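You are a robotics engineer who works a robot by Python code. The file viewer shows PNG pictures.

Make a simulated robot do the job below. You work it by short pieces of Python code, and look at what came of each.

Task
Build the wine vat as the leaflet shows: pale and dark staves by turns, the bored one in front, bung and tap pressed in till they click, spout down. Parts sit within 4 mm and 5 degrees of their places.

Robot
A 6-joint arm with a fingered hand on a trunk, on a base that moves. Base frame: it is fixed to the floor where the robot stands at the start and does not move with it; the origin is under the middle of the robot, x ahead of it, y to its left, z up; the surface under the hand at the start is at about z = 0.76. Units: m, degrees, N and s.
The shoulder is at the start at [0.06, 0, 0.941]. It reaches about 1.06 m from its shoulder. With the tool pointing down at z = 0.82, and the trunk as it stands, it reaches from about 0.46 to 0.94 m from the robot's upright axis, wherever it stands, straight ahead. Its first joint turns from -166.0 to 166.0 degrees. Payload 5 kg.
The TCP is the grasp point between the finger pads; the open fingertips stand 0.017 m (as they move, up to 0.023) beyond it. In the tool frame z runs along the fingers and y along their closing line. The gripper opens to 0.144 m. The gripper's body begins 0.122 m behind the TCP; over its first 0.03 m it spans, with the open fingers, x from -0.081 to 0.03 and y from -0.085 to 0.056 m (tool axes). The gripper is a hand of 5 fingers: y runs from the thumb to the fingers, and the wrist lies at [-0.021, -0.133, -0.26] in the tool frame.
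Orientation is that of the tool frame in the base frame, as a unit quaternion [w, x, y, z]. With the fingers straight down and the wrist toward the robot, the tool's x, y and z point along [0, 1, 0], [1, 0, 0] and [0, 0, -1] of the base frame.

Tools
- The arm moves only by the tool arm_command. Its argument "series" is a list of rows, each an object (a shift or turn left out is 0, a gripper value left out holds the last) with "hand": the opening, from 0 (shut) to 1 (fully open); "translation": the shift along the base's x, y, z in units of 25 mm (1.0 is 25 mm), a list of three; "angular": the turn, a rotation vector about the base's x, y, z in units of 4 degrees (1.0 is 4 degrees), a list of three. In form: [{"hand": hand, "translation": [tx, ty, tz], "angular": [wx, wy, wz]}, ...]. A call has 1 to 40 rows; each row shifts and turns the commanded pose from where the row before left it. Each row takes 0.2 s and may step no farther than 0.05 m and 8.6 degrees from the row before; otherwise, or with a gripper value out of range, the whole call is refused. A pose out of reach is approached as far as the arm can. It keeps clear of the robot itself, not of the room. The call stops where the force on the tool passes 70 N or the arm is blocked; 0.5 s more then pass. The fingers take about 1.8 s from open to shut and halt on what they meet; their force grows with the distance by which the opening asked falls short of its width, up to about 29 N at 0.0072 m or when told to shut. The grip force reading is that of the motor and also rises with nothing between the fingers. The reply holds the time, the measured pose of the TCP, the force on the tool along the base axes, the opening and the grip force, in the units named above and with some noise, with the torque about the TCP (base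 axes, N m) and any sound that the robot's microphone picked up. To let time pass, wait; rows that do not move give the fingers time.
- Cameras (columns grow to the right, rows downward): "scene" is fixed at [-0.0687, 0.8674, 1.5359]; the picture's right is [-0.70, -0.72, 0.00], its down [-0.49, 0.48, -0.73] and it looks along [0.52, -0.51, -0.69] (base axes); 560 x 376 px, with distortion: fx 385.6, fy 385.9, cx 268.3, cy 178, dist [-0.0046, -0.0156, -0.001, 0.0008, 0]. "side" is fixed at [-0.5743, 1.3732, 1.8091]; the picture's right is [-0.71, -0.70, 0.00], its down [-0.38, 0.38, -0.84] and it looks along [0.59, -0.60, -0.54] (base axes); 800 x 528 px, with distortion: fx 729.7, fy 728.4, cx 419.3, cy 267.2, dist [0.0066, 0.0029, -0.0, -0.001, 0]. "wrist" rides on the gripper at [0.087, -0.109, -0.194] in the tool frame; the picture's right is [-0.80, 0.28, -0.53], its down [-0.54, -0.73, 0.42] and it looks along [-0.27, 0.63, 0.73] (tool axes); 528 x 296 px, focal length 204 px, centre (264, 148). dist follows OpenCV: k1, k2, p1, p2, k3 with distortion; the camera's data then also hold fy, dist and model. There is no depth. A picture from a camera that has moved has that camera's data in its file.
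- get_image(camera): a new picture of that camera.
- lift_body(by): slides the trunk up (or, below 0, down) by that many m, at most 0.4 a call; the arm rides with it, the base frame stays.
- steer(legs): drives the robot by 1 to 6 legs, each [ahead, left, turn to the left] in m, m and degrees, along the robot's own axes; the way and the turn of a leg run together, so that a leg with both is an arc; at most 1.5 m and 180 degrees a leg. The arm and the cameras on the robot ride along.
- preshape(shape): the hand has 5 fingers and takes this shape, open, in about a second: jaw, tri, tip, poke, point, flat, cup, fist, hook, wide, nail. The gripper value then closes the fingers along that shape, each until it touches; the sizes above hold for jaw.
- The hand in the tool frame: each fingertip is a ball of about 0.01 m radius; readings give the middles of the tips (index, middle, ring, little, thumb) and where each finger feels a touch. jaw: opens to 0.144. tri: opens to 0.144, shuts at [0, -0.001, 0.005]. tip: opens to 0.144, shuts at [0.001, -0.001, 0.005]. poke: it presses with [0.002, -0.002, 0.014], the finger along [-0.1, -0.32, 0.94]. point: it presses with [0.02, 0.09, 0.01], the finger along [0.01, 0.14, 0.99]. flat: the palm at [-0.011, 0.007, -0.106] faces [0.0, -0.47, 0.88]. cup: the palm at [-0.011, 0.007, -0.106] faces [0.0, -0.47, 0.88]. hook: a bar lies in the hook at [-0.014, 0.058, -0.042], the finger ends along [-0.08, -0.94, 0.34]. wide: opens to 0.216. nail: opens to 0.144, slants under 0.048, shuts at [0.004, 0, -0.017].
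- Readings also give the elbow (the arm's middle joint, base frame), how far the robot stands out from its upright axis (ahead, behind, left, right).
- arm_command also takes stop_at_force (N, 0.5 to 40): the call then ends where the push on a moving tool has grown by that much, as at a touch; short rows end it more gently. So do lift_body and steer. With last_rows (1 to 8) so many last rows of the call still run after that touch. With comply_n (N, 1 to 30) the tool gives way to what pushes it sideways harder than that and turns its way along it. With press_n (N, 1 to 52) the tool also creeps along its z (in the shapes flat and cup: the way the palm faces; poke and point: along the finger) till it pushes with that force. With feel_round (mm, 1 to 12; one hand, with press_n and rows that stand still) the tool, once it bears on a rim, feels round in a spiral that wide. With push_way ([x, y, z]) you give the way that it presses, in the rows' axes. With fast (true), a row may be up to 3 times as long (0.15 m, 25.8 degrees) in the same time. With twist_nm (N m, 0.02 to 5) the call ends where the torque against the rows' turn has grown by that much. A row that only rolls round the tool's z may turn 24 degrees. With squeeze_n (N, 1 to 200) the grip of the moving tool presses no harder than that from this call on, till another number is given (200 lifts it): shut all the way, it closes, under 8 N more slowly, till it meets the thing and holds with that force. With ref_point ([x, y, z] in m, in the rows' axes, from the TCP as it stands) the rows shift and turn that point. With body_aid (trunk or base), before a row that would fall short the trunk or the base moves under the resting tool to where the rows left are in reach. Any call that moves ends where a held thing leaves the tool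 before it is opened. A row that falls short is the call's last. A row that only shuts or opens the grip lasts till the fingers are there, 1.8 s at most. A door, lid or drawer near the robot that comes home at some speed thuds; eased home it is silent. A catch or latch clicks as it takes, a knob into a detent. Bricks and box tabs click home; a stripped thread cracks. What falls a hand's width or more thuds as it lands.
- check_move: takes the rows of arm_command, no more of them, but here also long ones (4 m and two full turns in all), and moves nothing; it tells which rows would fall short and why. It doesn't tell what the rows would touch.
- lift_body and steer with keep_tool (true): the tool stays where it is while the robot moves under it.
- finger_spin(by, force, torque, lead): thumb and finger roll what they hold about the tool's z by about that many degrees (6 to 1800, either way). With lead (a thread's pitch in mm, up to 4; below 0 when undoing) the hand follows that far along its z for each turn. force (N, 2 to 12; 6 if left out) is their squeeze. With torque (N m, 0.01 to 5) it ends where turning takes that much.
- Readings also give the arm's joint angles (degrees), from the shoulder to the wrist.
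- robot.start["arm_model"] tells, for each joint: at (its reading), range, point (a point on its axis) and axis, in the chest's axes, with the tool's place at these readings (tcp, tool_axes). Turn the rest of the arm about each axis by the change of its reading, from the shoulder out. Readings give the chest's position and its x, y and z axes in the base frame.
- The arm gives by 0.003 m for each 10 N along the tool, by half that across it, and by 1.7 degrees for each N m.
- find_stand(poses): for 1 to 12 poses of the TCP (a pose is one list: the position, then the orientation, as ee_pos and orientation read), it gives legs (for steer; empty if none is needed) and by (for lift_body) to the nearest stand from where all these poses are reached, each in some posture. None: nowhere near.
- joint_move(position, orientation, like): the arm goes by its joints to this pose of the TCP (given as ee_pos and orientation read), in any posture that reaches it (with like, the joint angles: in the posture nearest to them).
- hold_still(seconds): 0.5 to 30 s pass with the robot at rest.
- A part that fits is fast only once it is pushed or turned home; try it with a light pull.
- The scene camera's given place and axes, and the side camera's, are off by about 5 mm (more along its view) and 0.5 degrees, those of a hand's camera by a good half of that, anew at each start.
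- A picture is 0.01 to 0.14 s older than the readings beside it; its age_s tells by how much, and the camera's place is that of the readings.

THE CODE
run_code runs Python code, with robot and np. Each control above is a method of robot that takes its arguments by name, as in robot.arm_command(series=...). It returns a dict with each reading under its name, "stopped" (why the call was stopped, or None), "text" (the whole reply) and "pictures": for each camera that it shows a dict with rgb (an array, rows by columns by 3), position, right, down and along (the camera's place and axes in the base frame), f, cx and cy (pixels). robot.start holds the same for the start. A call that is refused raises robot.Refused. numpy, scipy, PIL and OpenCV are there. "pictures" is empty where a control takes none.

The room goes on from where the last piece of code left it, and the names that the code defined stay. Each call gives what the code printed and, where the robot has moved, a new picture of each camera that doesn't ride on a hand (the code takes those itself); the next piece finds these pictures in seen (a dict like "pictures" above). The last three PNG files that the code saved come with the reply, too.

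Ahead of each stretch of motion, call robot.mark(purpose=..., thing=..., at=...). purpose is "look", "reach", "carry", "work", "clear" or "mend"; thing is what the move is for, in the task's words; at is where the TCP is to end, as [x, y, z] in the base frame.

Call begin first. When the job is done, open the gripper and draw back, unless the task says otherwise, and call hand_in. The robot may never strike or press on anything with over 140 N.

Request:
begin()

```text
The code runs in /workdir/runs/start0.
clock: 0.0
ee_pos: [0.5384, -0.0024, 1.043]
orientation: [0.0, 0.707, 0.707, 0.0]
contact_force: [0.2, -0.1, 0.3]
ft_torque: [-0.02, 0.01, 0.01]
gripper_width: 0.1438
finger_force: 0.0
shape: jaw
fingertips: [[0.0092, 0.0812, 0.0054], [-0.0163, 0.0818, 0.0059], [-0.0392, 0.0823, 0.0003], [-0.0603, 0.0796, -0.026], [-0.0002, -0.0825, 0.0028]]
joint angles: [4.2, -17.0, 0.0, 110.6, -12.2, 57.9, -20.9]
elbow: [-0.0046, 0.0047, 1.2923]
trunk travel left (down, up): [-0.35, 0.24]
robot x, y, heading: [-0.0006, -0.0022, -0.2]
stands out: [0.646, 0.319, 0.319, 0.319]
chest position: [0.001, 0.0006, 0.9417]
chest axes: [[1.0, 0.0, -0.0004], [0.0, 1.0, -0.0004], [0.0004, 0.0004, 1.0]]
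at 0 s; pictures: scene, side
```

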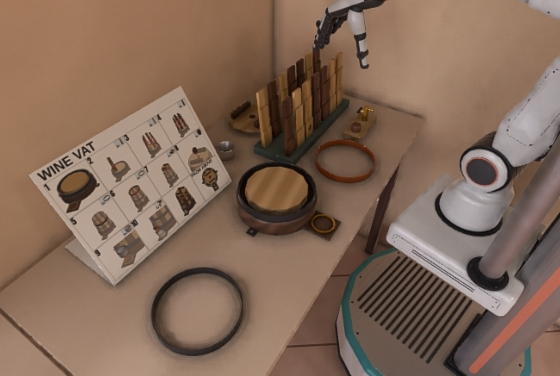

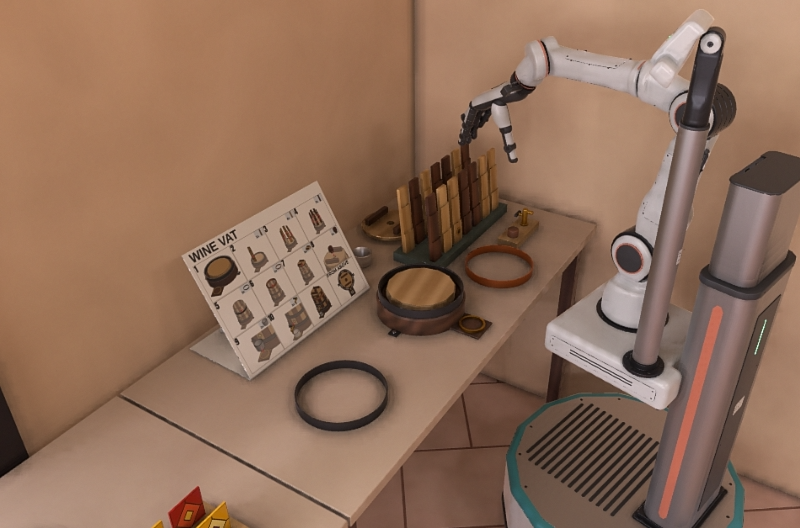

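```python
from PIL import Image
import cv2, json
print(robot.start.keys())
print(robot.start['arm_model'])
def save(a,name,s=1,box=None):
    im=Image.fromarray(a)
    if box: im=im.crop(box)
    if s!=1: im=im.resize((int(im.width*s),int(im.height*s)),Image.LANCZOS)
    im.save(name)
P=robot.start['pictures']
for k,v in P.items(): print(k,{a:b for a,b in v.items() if a!='rgb'})
w=robot.get_image(camera='wrist')
print(w.keys(), w['text'])
wp=w['pictures']['wrist']
save(wp['rgb'],'w.png',2.5)
save(P['side']['rgb'],'leaf.png',5,(170,170,380,390))
save(P['scene']['rgb'],'leaf2.png',5,(20,75,240,295))
```

```text
dict_keys(['stopped', 'text', 'clock', 'ee_pos', 'orientation', 'contact_force', 'ft_torque', 'gripper_width', 'finger_force', 'shape', 'fingertips', 'joint angles', 'elbow', 'trunk travel left (down, up)', 'robot x, y, heading', 'stands out', 'chest position', 'chest axes', 'pictures', 'arm_model'])
{'at': [4.17, -17.03, 0.0, 110.6, -12.17, 57.88, -20.93], 'range': [[-164.0, 164.0], [-84.0, 118.0], [0.0, 0.0], [2.0, 147.0], [-164.0, 164.0], [-164.0, 164.0], [-172.0, 172.0]], 'point': [[0.0597, -0.0003, -0.1714], [0.0596, -0.0004, 0.0003], [0.0286, 0.0019, 0.1017], [-0.0065, 0.0043, 0.3499], [0.1266, -0.0054, 0.3809], [0.4043, -0.0256, 0.3636], [0.4465, -0.0256, 0.3077]], 'axis': [[0.0004, 0.0004, -1.0], [0.0727, 0.9974, 0.0004], [0.0, 0.0, 0.0], [0.0727, 0.9974, 0.0004], [0.9954, -0.0725, -0.0619], [0.5481, 0.8089, -0.2128], [0.6021, 0.0003, -0.7984]], 'slides': [False, False, False, False, False, False, False], 'tcp': [0.5378, -0.0042, 0.1034], 'tool_axes': [[0.0, 1.0, 0.0004], [1.0, 0.0, 0.0004], [0.0004, 0.0004, -1.0]]}
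scene {'position': array([-0.0687,  0.8674,  1.5359]), 'right': array([-0.6955, -0.7185,  0.    ]), 'down': array([-0.4932,  0.4774, -0.7273]), 'along': array([ 0.5225, -0.5058, -0.6864]), 'f': 385.6, 'cx': 268.3, 'cy': 178.0, 'fy': 385.9, 'dist': array([-0.0046, -0.0156, -0.001 ,  0.0008,  0.    ]), 'model': 'radial', 'age_s': 0.117}
wrist {'position': array([0.4304, 0.0823, 1.2371]), 'right': array([ 0.2811, -0.7973,  0.5341]), 'down': array([-0.7264, -0.5405, -0.4244]), 'along': array([ 0.627 , -0.2686, -0.7312]), 'f': 204.3, 'cx': 264.0, 'cy': 148.0, 'age_s': 0.046}
side {'position': array([-0.5743,  1.3732,  1.8091]), 'right': array([-0.7122, -0.702 ,  0.    ]), 'down': array([-0.3792,  0.3847, -0.8416]), 'along': array([ 0.5908, -0.5994, -0.5401]), 'f': 729.7, 'cx': 419.3, 'cy': 267.2, 'fy': 728.4, 'dist': array([ 0.0066,  0.0029, -0.    , -0.001 ,  0.    ]), 'model': 'radial', 'age_s': 0.07}
dict_keys(['stopped', 'text', 'taken', 'pictures']) taken
at 0 s; pictures: w.png, leaf.png, leaf2.png
```

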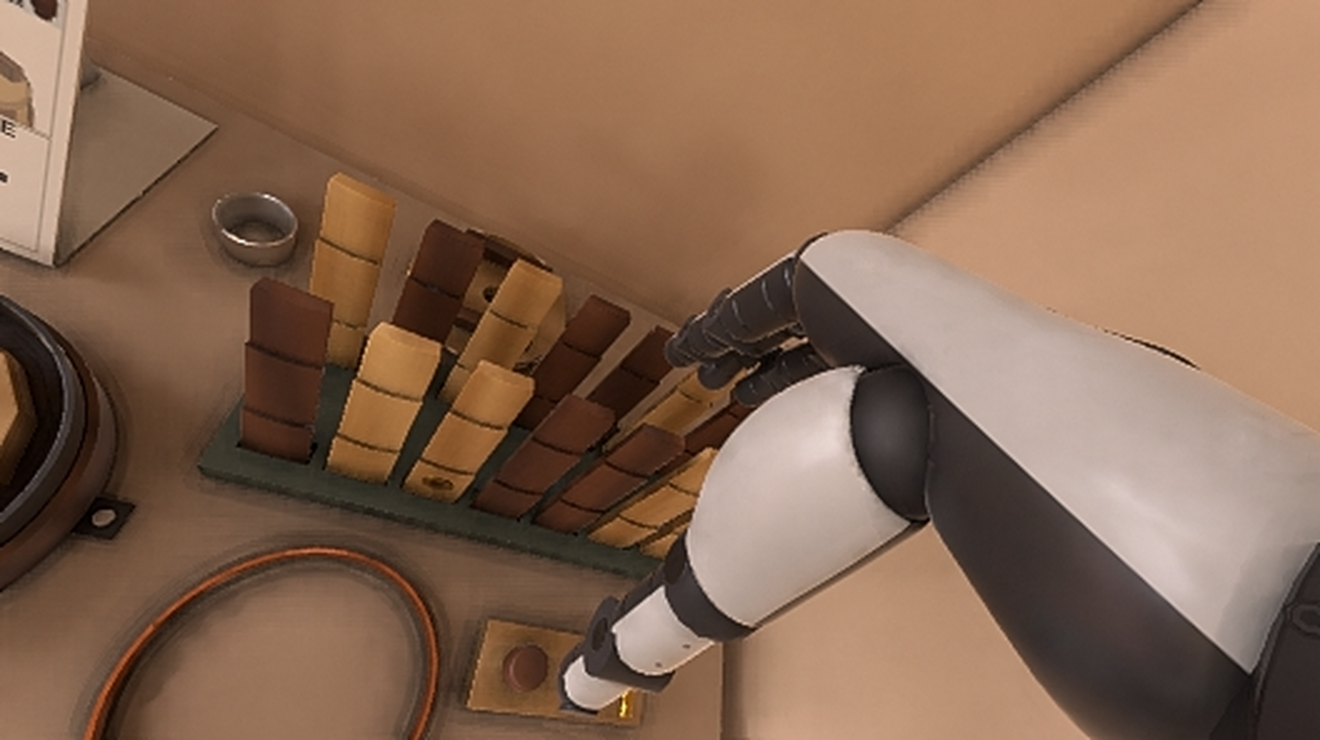

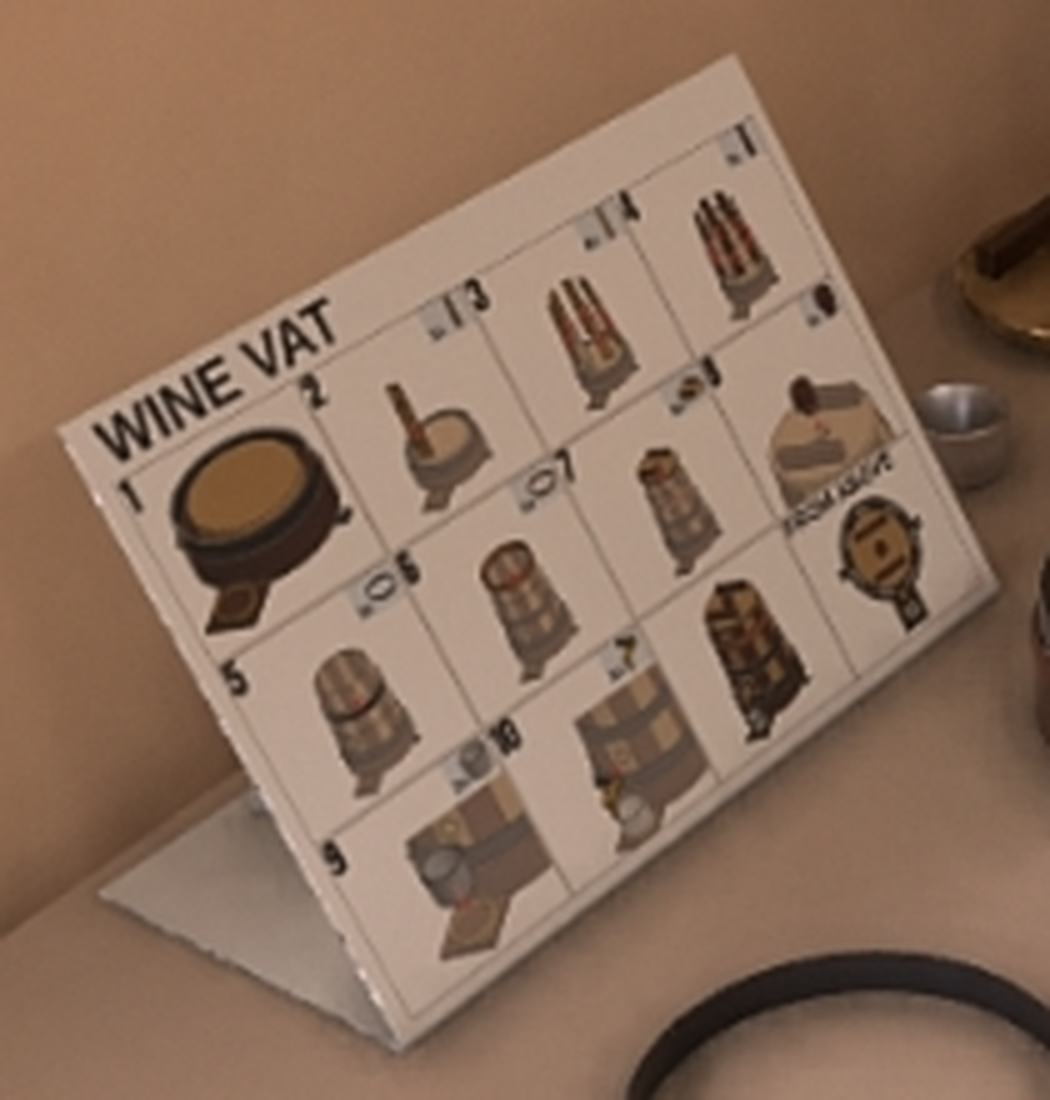

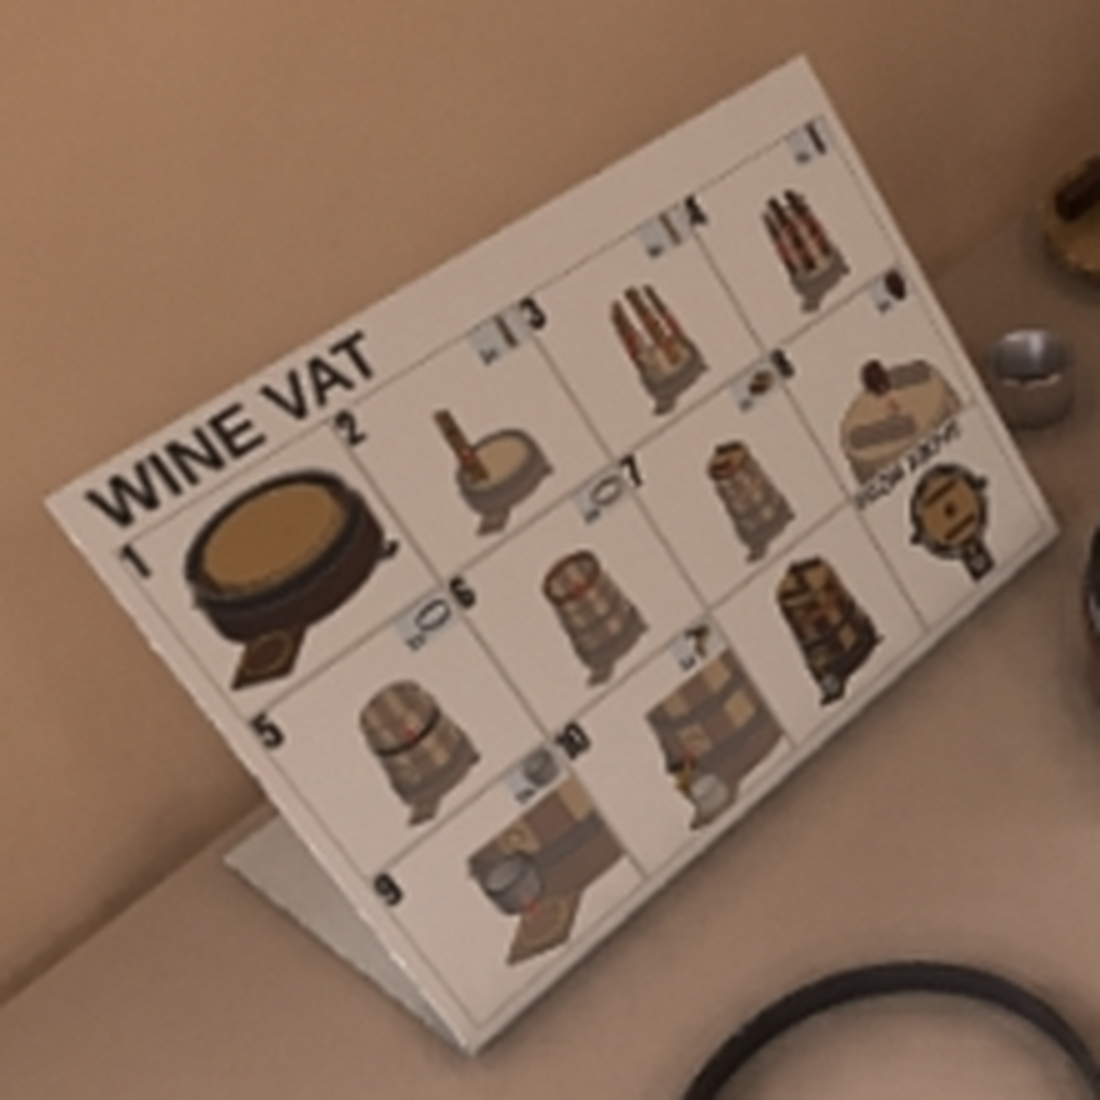

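```python
def avg(cam,n=8):
    ps=[robot.get_image(camera=cam)['pictures'][cam] for _ in range(n)]
    p=dict(ps[-1]); p['rgb']=np.clip(np.mean([q['rgb'].astype(float) for q in ps],0)+0.5,0,255).astype(np.uint8)
    return p
S0=avg('side',12); C0=avg('scene',12); W0=avg('wrist',8)
def gam(a,g=0.7): return (255*(a/255.)**g).astype(np.uint8)
src=np.float32([[170+57/5,170+428/5],[170+735/5,170+52/5],[170+998/5,170+590/5],[170+400/5,170+1050/5]])-0.5
H=cv2.getPerspectiveTransform(src,np.float32([[0,0],[1400,0],[1400,1000],[0,1000]]))
Image.fromarray(gam(cv2.warpPerspective(S0['rgb'],H,(1400,1000),flags=cv2.INTER_CUBIC))).save('leaf.png')
save(gam(S0['rgb']),'s.png',5,(340,120,600,350))
save(gam(C0['rgb']),'c.png',6,(200,35,400,250))
```

```text
at 0 s; pictures: leaf.png, s.png, c.png
```

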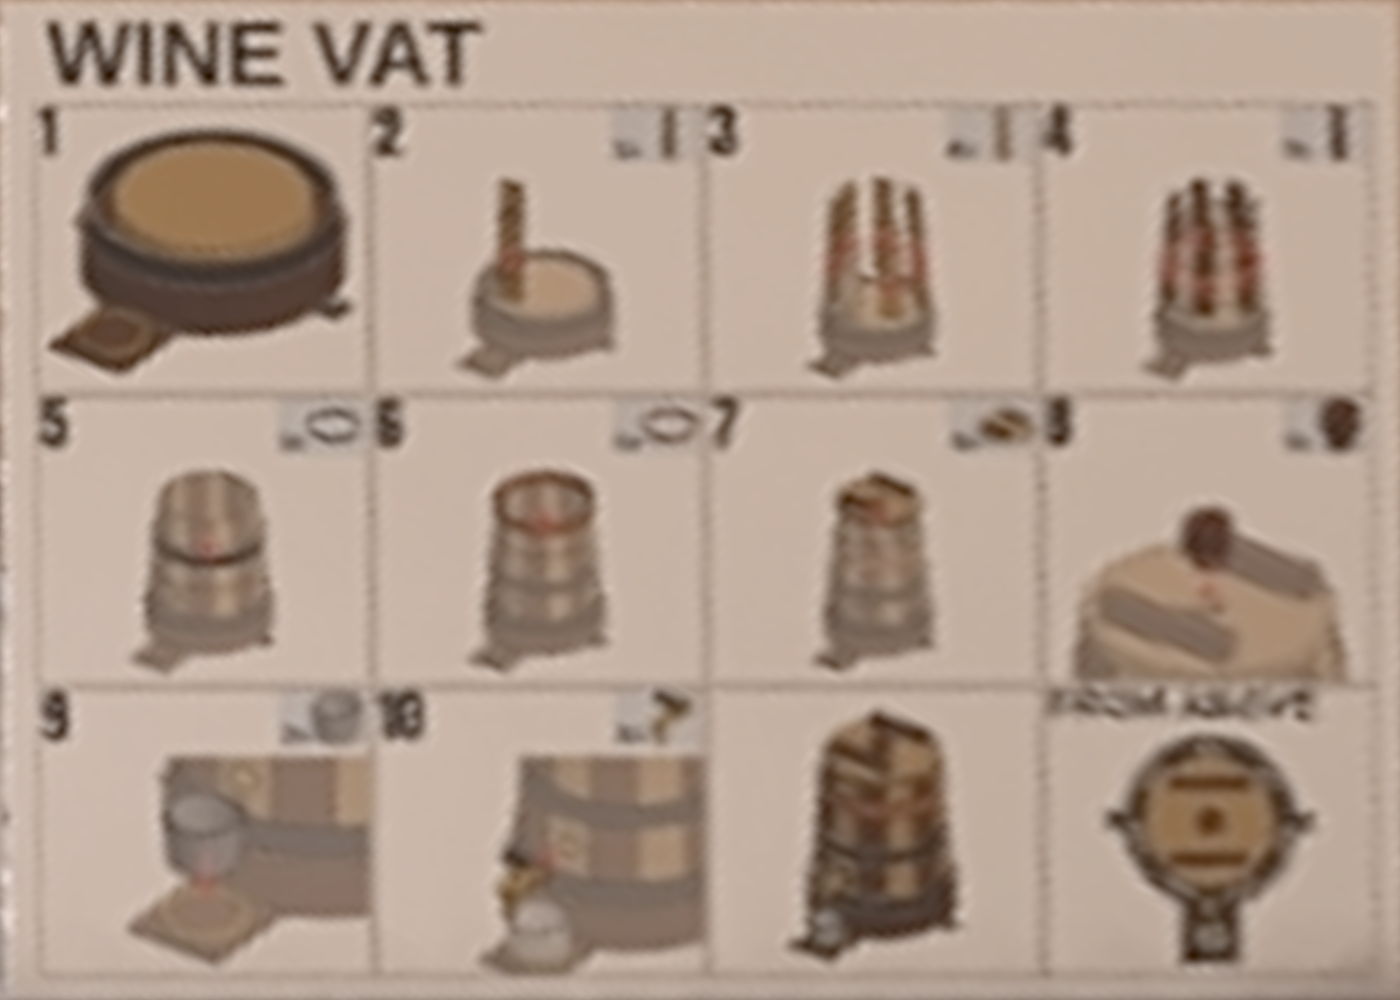

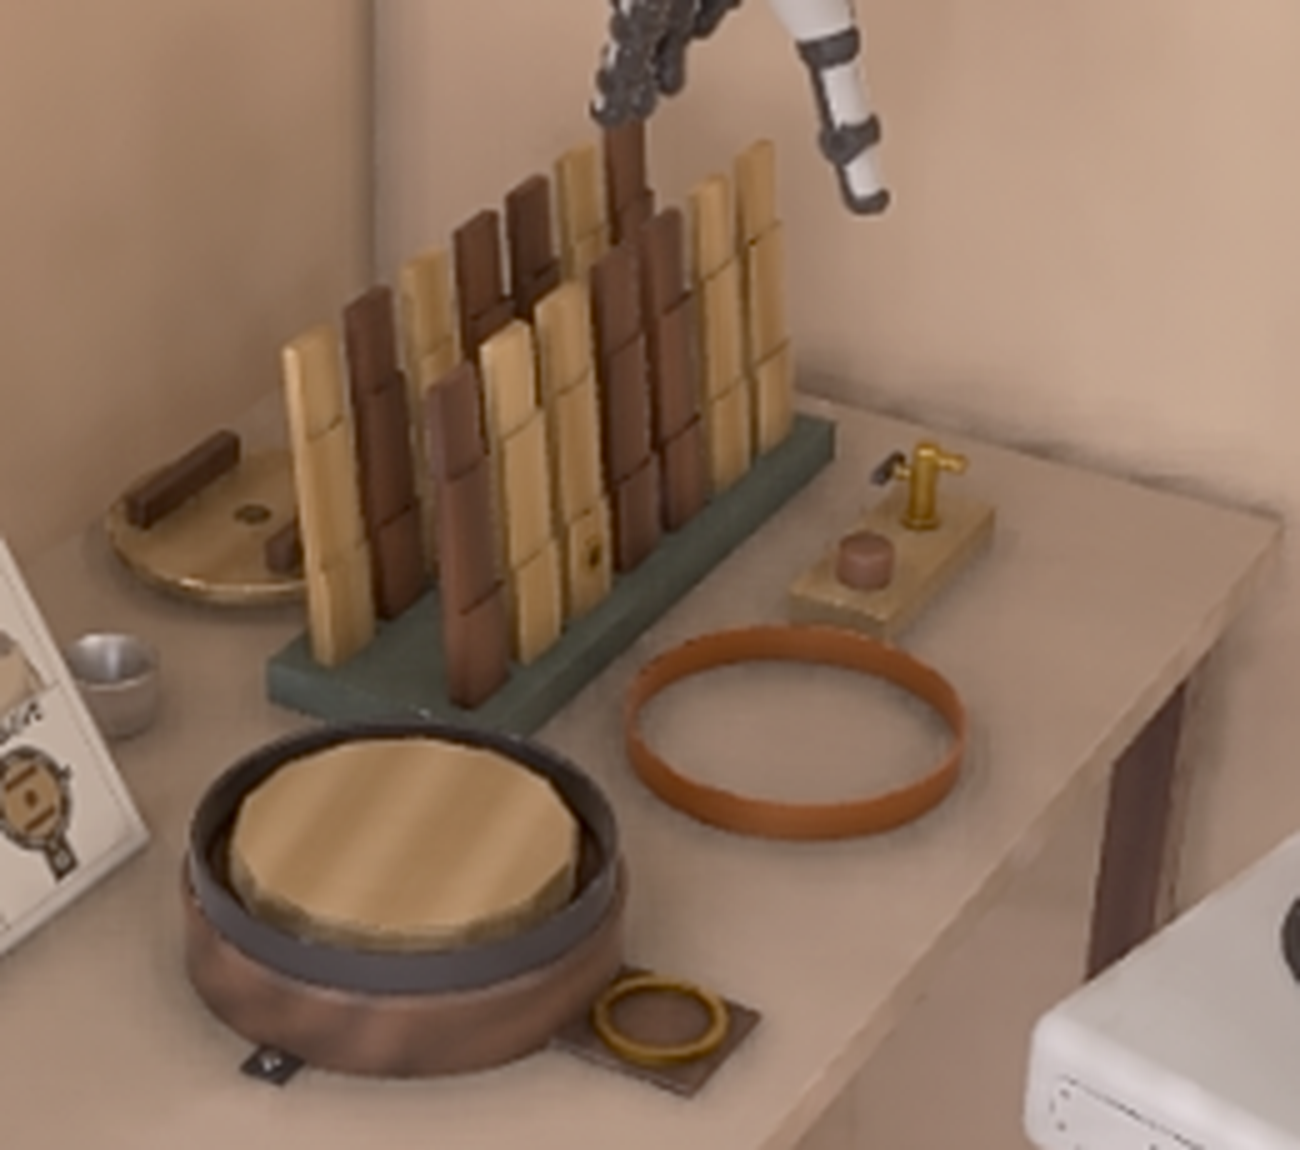

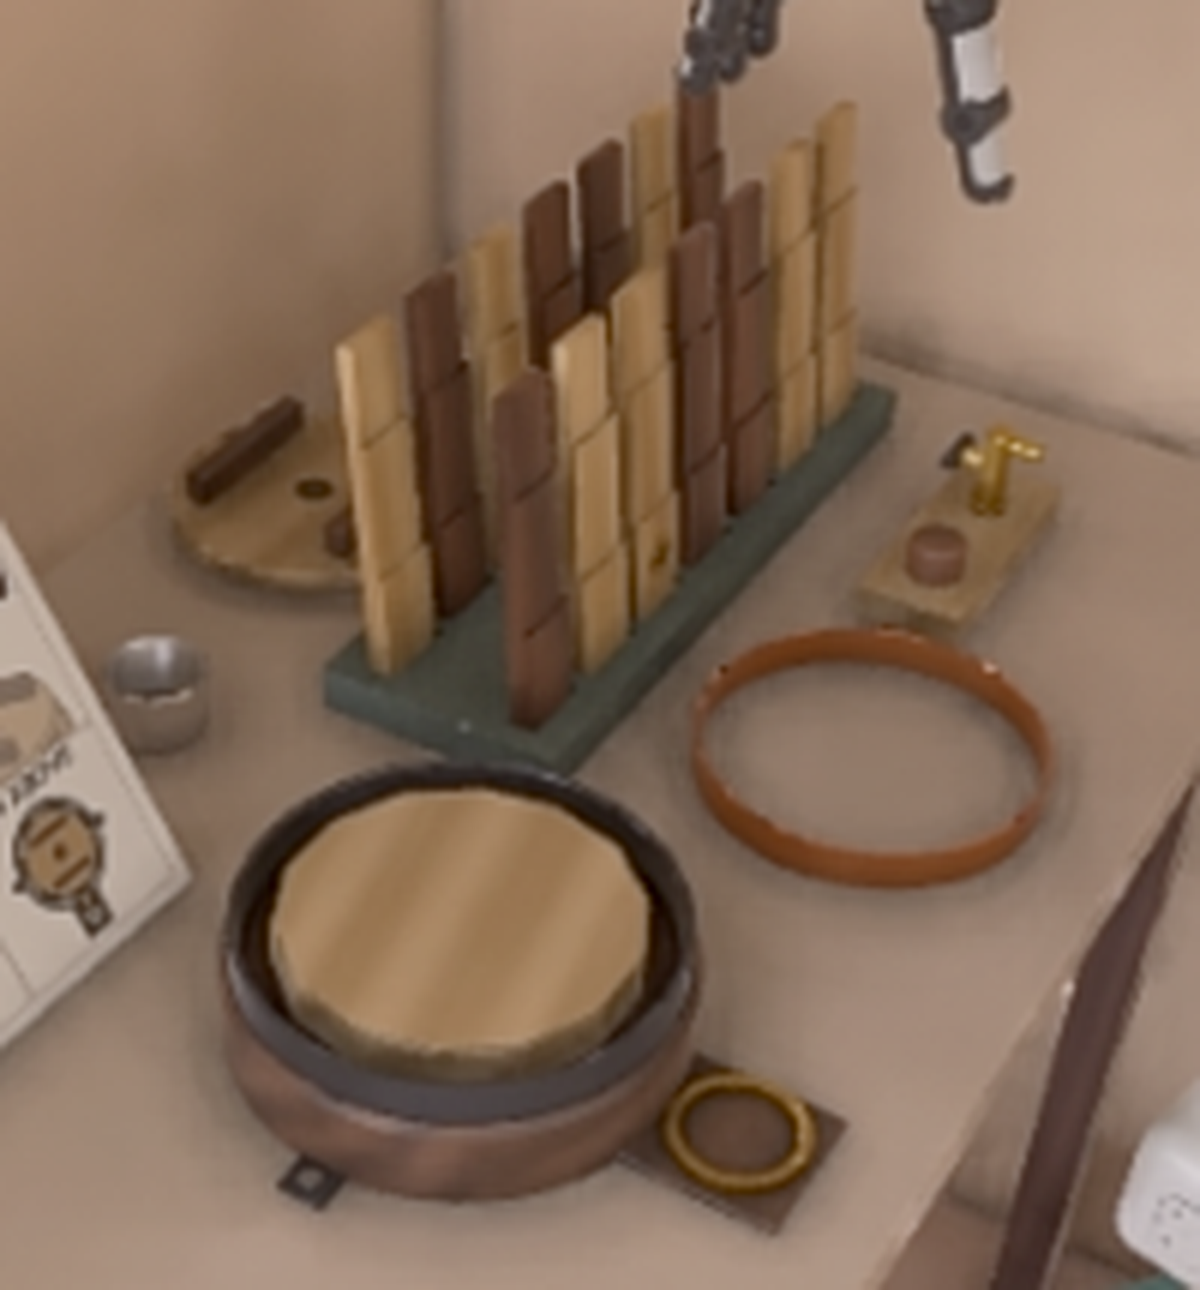

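```python
from scipy.spatial.transform import Rotation as Rot
from scipy.optimize import least_squares
from PIL import ImageDraw
def Kd(p):
    return np.array([[p['f'],0,p['cx']],[0,p.get('fy',p['f']),p['cy']],[0,0,1.]]), np.array(p.get('dist',np.zeros(5)),float)
def Rc(p):
    M=np.array([p['right'],p['down'],p['along']],float)
    u,s,vt=np.linalg.svd(M); return u@vt
def proj(p,X):
    X=np.asarray(X,float); sh=X.shape[:-1]; X=X.reshape(-1,3)
    c=(X-p['position'])@Rc(p).T
    K,d=Kd(p); x=c[:,0]/c[:,2]; y=c[:,1]/c[:,2]; r2=x*x+y*y
    k=1+d[0]*r2+d[1]*r2**2+d[4]*r2**3
    xd=x*k+2*d[2]*x*y+d[3]*(r2+2*x*x); yd=y*k+d[2]*(r2+2*y*y)+2*d[3]*x*y
    return np.stack([K[0,0]*xd+K[0,2],K[1,1]*yd+K[1,2]],-1).reshape(sh+(2,))
def ray(p,uv):
    K,d=Kd(p); n=cv2.undistortPoints(np.array([[uv]],float),K,d)[0,0]
    v=Rc(p).T@np.array([n[0],n[1],1.]); return v/np.linalg.norm(v)
def onz(p,uv,z):
    v=ray(p,uv); return p['position']+v*(z-p['position'][2])/v[2]
def tri(obs):
    A=np.zeros((3,3));b=np.zeros(3)
    for p,uv in obs:
        v=ray(p,uv);M=np.eye(3)-np.outer(v,v);A+=M;b+=M@p['position']
    X=np.linalg.solve(A,b)
    r=least_squares(lambda X:np.concatenate([proj(p,X)-uv for p,uv in obs]),X)
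    return r.x, np.round(r.fun,1)
np.set_printoptions(precision=4,suppress=True,linewidth=160)
# pixel convention: picture coords with pixel centres at integer+0 ; crop coords -> picture
def s_(x,y): return np.array([340+x/5-.5,120+y/5-.5])
def c_(x,y): return np.array([200+x/6-.5,35+y/6-.5])
def w_(x,y): return np.array([x/2.5-.5,y/2.5-.5])
pts={
'rackFL':[(S0,s_(510,742)),(C0,c_(562,752)),(W0,w_(200,462))],
'rackBL':[(S0,s_(270,665)),(C0,c_(325,678))],
'rackFR':[(S0,s_(835,424)),(C0,c_(896,392))],
'bung':[(S0,s_(866,547)),(C0,c_(937,543)),(W0,w_(527,670))],
'bore':[(S0,s_(594,555)),(C0,c_(660,555)),(W0,w_(438,486))],
'cup':[(S0,s_(114,657)),(C0,c_(158,664)),(W0,w_(255,219))],
'lidhole':[(S0,s_(253,514)),(C0,c_(314,488)),(W0,w_(490,293))],
'F0top':[(S0,s_(452,375)),(C0,c_(520,382)),(W0,w_(293,293))],
'B0top':[(S0,s_(308,338)),(C0,c_(364,332)),(W0,w_(362,190))],
'F1top':[(S0,s_(505,332)),(C0,c_(578,328)),(W0,w_(408,338))],
'F2top':[(S0,s_(560,295)),(C0,c_(638,282)),(W0,w_(505,376))],
'F6top':[(S0,s_(755,145)),(C0,c_(838,108))],
'disc':[(S0,s_(405,835)),(C0,c_(460,918))],
'ring':[(S0,s_(661,1017)),(C0,c_(740,1130))],
'tab':[(S0,s_(271,1062)),(C0,c_(311,1180))],
'taptop':[(S0,s_(927,450)),(C0,c_(998,435))],
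'leafcorner':[(S0,s_(148,835)),(C0,c_(190,878)),(W0,w_(52,266))],
}
for k,o in pts.items(): print(k,*tri(o))
print('tab2',onz(W0,w_(104,518),0.765))
save(gam(W0['rgb']),'w.png',5,(0,50,300,296))
```

```text
rackFL [0.5119 0.2035 0.7854] [-3.9 -0.8 -0.4 -1.   0.   3. ]
rackBL [0.5785 0.2978 0.8426] [-0.3 -0.   0.3  0.1]
rackFR [ 0.5751 -0.1528  0.8099] [-0.8  0.8  1.  -0.9]
bung [ 0.4803 -0.0646  0.7987] [-0.6  1.5  0.5 -1.9 -0.   0.2]
bore [0.5669 0.0657 0.8117] [-0.6  1.6  0.6 -2.  -0.1  0.1]
cup [0.6938 0.3067 0.798 ] [-1.3  1.2  1.1 -1.9 -0.3  0.4]
lidhole [0.7761 0.1262 0.7809] [-0.8  1.1  0.6 -1.9 -0.3  0.5]
F0top [0.5673 0.182  0.9664] [-1.4  0.8  0.2 -2.  -0.2  0.8]
B0top [0.6498 0.2013 0.9644] [-0.9  1.1  0.8 -1.5 -0.1  0.2]
F1top [0.5798 0.1275 0.966 ] [-0.9  1.2  0.6 -1.6 -0.1  0.2]
F2top [0.5915 0.0731 0.9649] [-0.9  1.   0.3 -1.7 -0.1  0.5]
F6top [ 0.6292 -0.1324  0.974 ] [-0.6  1.3  0.7 -1.4]
disc [0.4079 0.3755 0.8572] [-0.8  0.   0.9 -0. ]
ring [0.2822 0.3356 0.7961] [-0.8  0.2  0.9 -0.2]
tab [0.3878 0.4813 0.7938] [-0.5 -0.1  0.6  0.1]
taptop [ 0.4842 -0.1182  0.8392] [-0.9  1.1  1.1 -1.2]
leafcorner [0.5925 0.3752 0.7637] [-1.2  1.7  0.7 -2.7 -0.3  0.5]
tab2 [0.4671 0.2289 0.765 ]
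at 0 s; pictures: w.png
```

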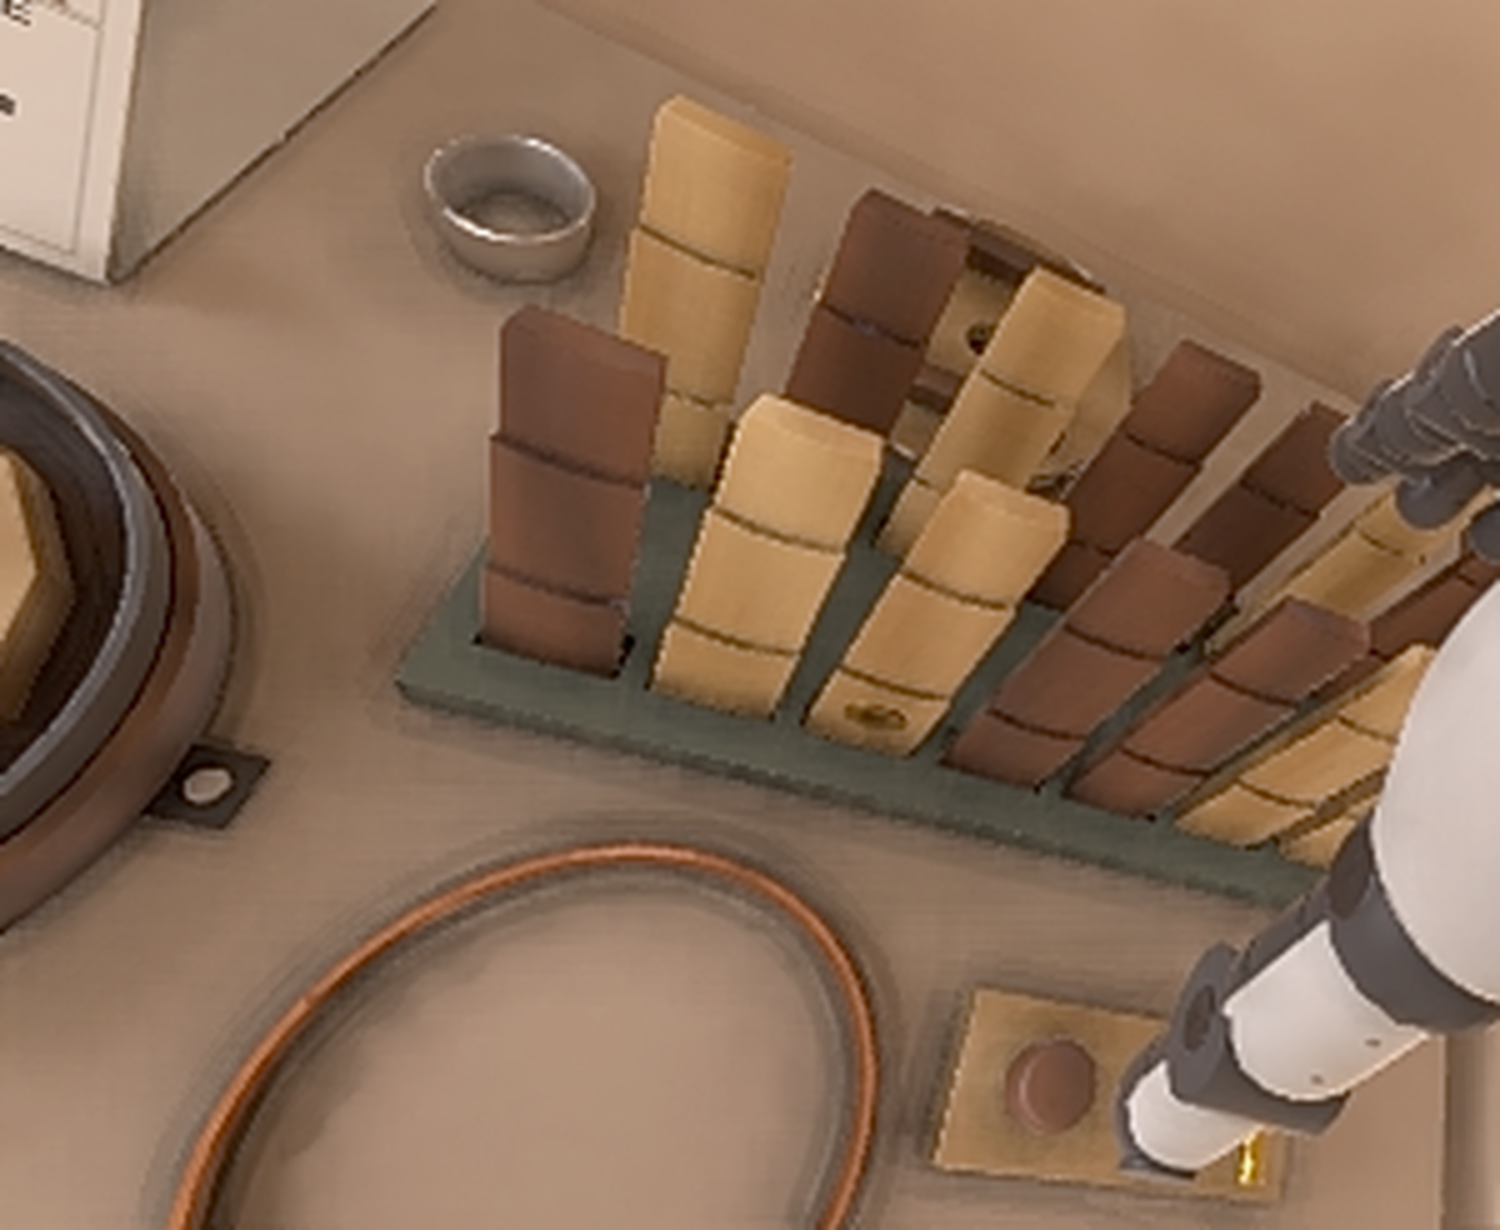

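```python
AM=robot.start['arm_model']
IDX=[0,1,3,4,5,6]
q0=np.array(AM['at'])[IDX]; PT=np.array(AM['point'])[IDX]; AX=np.array(AM['axis'])[IDX]; AX/=np.linalg.norm(AX,axis=1)[:,None]
RNG=np.array(AM['range'])[IDX]
T0p=np.array(AM['tcp']); T0R=np.array(AM['tool_axes']).T
u,s,vt=np.linalg.svd(T0R);T0R=u@vt
def rv(a,th):
    K=np.array([[0,-a[2],a[1]],[a[2],0,-a[0]],[-a[1],a[0],0]]); return np.eye(3)+np.sin(th)*K+(1-np.cos(th))*K@K
def fk(q,full=False):
    R=np.eye(3);t=np.zeros(3);pts=[];axs=[]
    for i in range(6):
        pts.append(R@PT[i]+t);axs.append(R@AX[i])
        Ri=rv(AX[i],np.radians(q[i]-q0[i])); t=R@(PT[i]-Ri@PT[i])+t; R=R@Ri
    p=R@T0p+t
    if full: return p,R@T0R,np.array(pts),np.array(axs)
    return p,R@T0R
def ik(p,R,q,it=60):
    q=np.array(q,float)
    for _ in range(it):
        pp,RR,pts,axs=fk(q,True)
        e=np.concatenate([p-pp,0.3*Rot.from_matrix(R@RR.T).as_rotvec()])
        if np.linalg.norm(e)<1e-5: break
        J=np.vstack([np.cross(axs,pp-pts).T,0.3*axs.T])
        dq=J.T@np.linalg.solve(J@J.T+1e-4*np.eye(6),e)
        m=np.abs(dq).max()
        if m>0.3: dq*=0.3/m
        q+=np.degrees(dq)
    return q,np.linalg.norm(e),np.linalg.svd(J if _>0 else np.eye(6))[1][-1]
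RD=np.array([[0,1,0],[1,0,0],[0,0,-1.]]).T
def Rz(d): return Rot.from_euler('z',d,degrees=True).as_matrix()
def Ry(d): return Rot.from_euler('y',d,degrees=True).as_matrix()
def Rx(d): return Rot.from_euler('x',d,degrees=True).as_matrix()
for chest in ([0,0,0.9417],[0,0,1.18],[-0.1,0.15,1.18]):
  print('chest',chest)
  for sgn in (1,-1):
    q=q0.copy()
    for k in range(0,10):
        yaw=12+sgn*k*360/14
        p=np.array([0.44,0.34,1.02])+Rz(yaw)@np.array([-0.065,0,0])
        for sub in (yaw-sgn*12,yaw):
            q,e,sv=ik(p-np.array(chest),Rz(sub)@RD,q)
        print(round(yaw),np.round(q),round(e,4),round(sv,3))
```

```text
chest [0, 0, 0.9417]
12 [-56. -18. 115. -48.  68.  35.] 0.0 0.107
38 [-41. -23. 119. -17.  55. -11.] 0.0 0.082
63 [-26. -17. 114.   9.  64. -65.] 0.0 0.103
89 [ -20.   -4.  102.   12.   85. -103.] 0.0 0.125
115 [ -19.   10.   86.    2.  108. -132.] 0.0 0.109
141 [ -23.   25.   66.  -16.  134. -163.] 0.0 0.076
166 [ -28.   38.   45.  -70.  189. -226.] 0.0164 0.011
192 [ -35.   43.   37.  -76.  185. -243.] 0.079 0.013
218 [ -42.   42.   39.  -88.  183. -265.] 0.0931 0.015
243 [ -50.   37.   48. -101.  181. -288.] 0.0618 0.022
12 [-56. -18. 115. -48.  68.  35.] 0.0 0.107
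-14 [-64.  -7. 105. -64.  91.  58.] 0.0 0.119
-39 [-65.   8.  89. -73. 114.  67.] 0.0 0.098
-65 [-61.  22.  69. -86. 141.  67.] 0.0 0.061
-91 [ -56.   35.   51. -103.  169.   60.] 0.0308 0.009
-117 [-50.  41.  40. -97. 174.  76.] 0.0886 0.012
-142 [-43.  42.  40. -85. 177.  97.] 0.0904 0.016
-168 [-35.  43.  37. -65. 173. 128.] 0.082 0.01
-194 [-28.  38.  45. -54. 172. 149.] 0.0166 0.012
-219 [-23.  25.  66. -16. 134. 197.] 0.0 0.076
chest [0, 0, 1.18]
12 [-56.  -4. 138. -65.  35.  81.] 0.0 0.065
38 [-41.  -8. 142. -13.  11.  10.] 0.0 0.02
63 [-26.  -3. 136.  48.  30. -92.] 0.0 0.057
89 [ -20.    9.  123.   37.   54. -120.] 0.0 0.107
115 [ -19.   21.  107.   21.   76. -139.] 0.0 0.123
141 [ -23.   32.   89.    4.   96. -159.] 0.0 0.108
166 [ -29.   43.   72.  -15.  116. -181.] 0.0 0.085
192 [ -35.   50.   59.  -35.  133. -206.] 0.0 0.06
218 [ -42.   53.   54.  -53.  142. -231.] 0.0 0.047
243 [ -50.   49.   60.  -59.  135. -244.] 0.0 0.056
12 [-56.  -4. 138. -65.  35.  81.] 0.0 0.065
-14 [-64.   7. 126. -65.  59.  95.] 0.0 0.111
-39 [-65.  19. 109. -62.  80. 102.] 0.0 0.119
-65 [-62.  31.  92. -60. 100. 106.] 0.0 0.102
-91 [-56.  41.  74. -60. 119. 110.] 0.0 0.078
-117 [-50.  49.  60. -59. 135. 116.] 0.0 0.056
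-142 [-42.  53.  54. -53. 142. 129.] 0.0 0.047
-168 [-35.  50.  59. -35. 133. 154.] 0.0 0.06
-194 [-29.  43.  72. -15. 116. 179.] 0.0 0.085
-219 [-23.  32.  89.   4.  96. 201.] 0.0 0.108
chest [-0.1, 0.15, 1.18]
12 [-24.  -7. 141. -40.  14.  42.] 0.0 0.026
38 [ -9.  -4. 137.  48.  24. -82.] 0.0 0.046
63 [  -0.    7.  125.   40.   49. -114.] 0.0 0.097
89 [   1.   19.  109.   24.   71. -135.] 0.0 0.123
115 [  -2.   31.   91.    7.   92. -154.] 0.0 0.111
141 [  -7.   42.   74.  -11.  112. -176.] 0.0 0.088
166 [ -14.   50.   59.  -31.  131. -201.] 0.0 0.062
192 [ -21.   54.   51.  -51.  144. -228.] 0.0 0.043
218 [ -28.   52.   56.  -60.  140. -244.] 0.0 0.049
243 [ -34.   44.   69.  -60.  124. -250.] 0.0 0.071
12 [-24.  -7. 141. -40.  14.  42.] 0.0 0.026
-14 [-37.  -1. 135. -66.  40.  85.] 0.0 0.076
-39 [-44.  10. 121. -65.  64.  96.] 0.0 0.116
-65 [-44.  22. 104. -61.  85. 102.] 0.0 0.115
-91 [-40.  34.  86. -60. 105. 106.] 0.0 0.095
-117 [-34.  44.  69. -60. 124. 110.] 0.0 0.071
-142 [-28.  52.  56. -60. 140. 116.] 0.0 0.049
-168 [-21.  54.  51. -51. 144. 132.] 0.0 0.043
-194 [-14.  50.  59. -31. 131. 159.] 0.0 0.062
-219 [ -7.  42.  74. -11. 112. 184.] 0.0 0.088
at 0 s; pictures: none, as the robot has not moved
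```

```python
def crop(p,box,s,g=0.7,curves=None,pts=None,grid=0):
    a=gam(p['rgb'],g)[box[1]:box[3],box[0]:box[2]]
    a=cv2.resize(a,None,fx=s,fy=s,interpolation=cv2.INTER_CUBIC)
    a=np.ascontiguousarray(a)
    def T(uv): return (np.asarray(uv)-np.array(box[:2])+0.5)*s-0.5
    if grid:
        for x in range((box[0]//grid+1)*grid,box[2],grid):
            X=int(T([x,0])[0]); cv2.line(a,(X,0),(X,8),(0,255,255),1); cv2.putText(a,str(x),(X-12,20),0,0.4,(0,255,255),1)
        for y in range((box[1]//grid+1)*grid,box[3],grid):
            Y=int(T([0,y])[1]); cv2.line(a,(0,Y),(8,Y),(0,255,255),1); cv2.putText(a,str(y),(10,Y+4),0,0.4,(0,255,255),1)
    for c in (curves or []):
        col=(0,255,0)
        if isinstance(c,tuple): c,col=c
        uv=T(proj(p,c)); cv2.polylines(a,[np.round(uv*16).astype(np.int32)],False,col,1,cv2.LINE_AA,4)
    for q in (pts if pts is not None else []):
        uv=T(q); cv2.circle(a,tuple(np.round(uv*16).astype(int)),32,(255,0,255),-1,cv2.LINE_AA,4)
    return a
def sv(a,name): Image.fromarray(a).save(name)
sv(crop(S0,(370,255,500,345),11,0.55),'a.png')
sv(crop(C0,(230,155,345,245),12,0.55),'b.png')
```

```text
at 0 s; pictures: a.png, b.png
```

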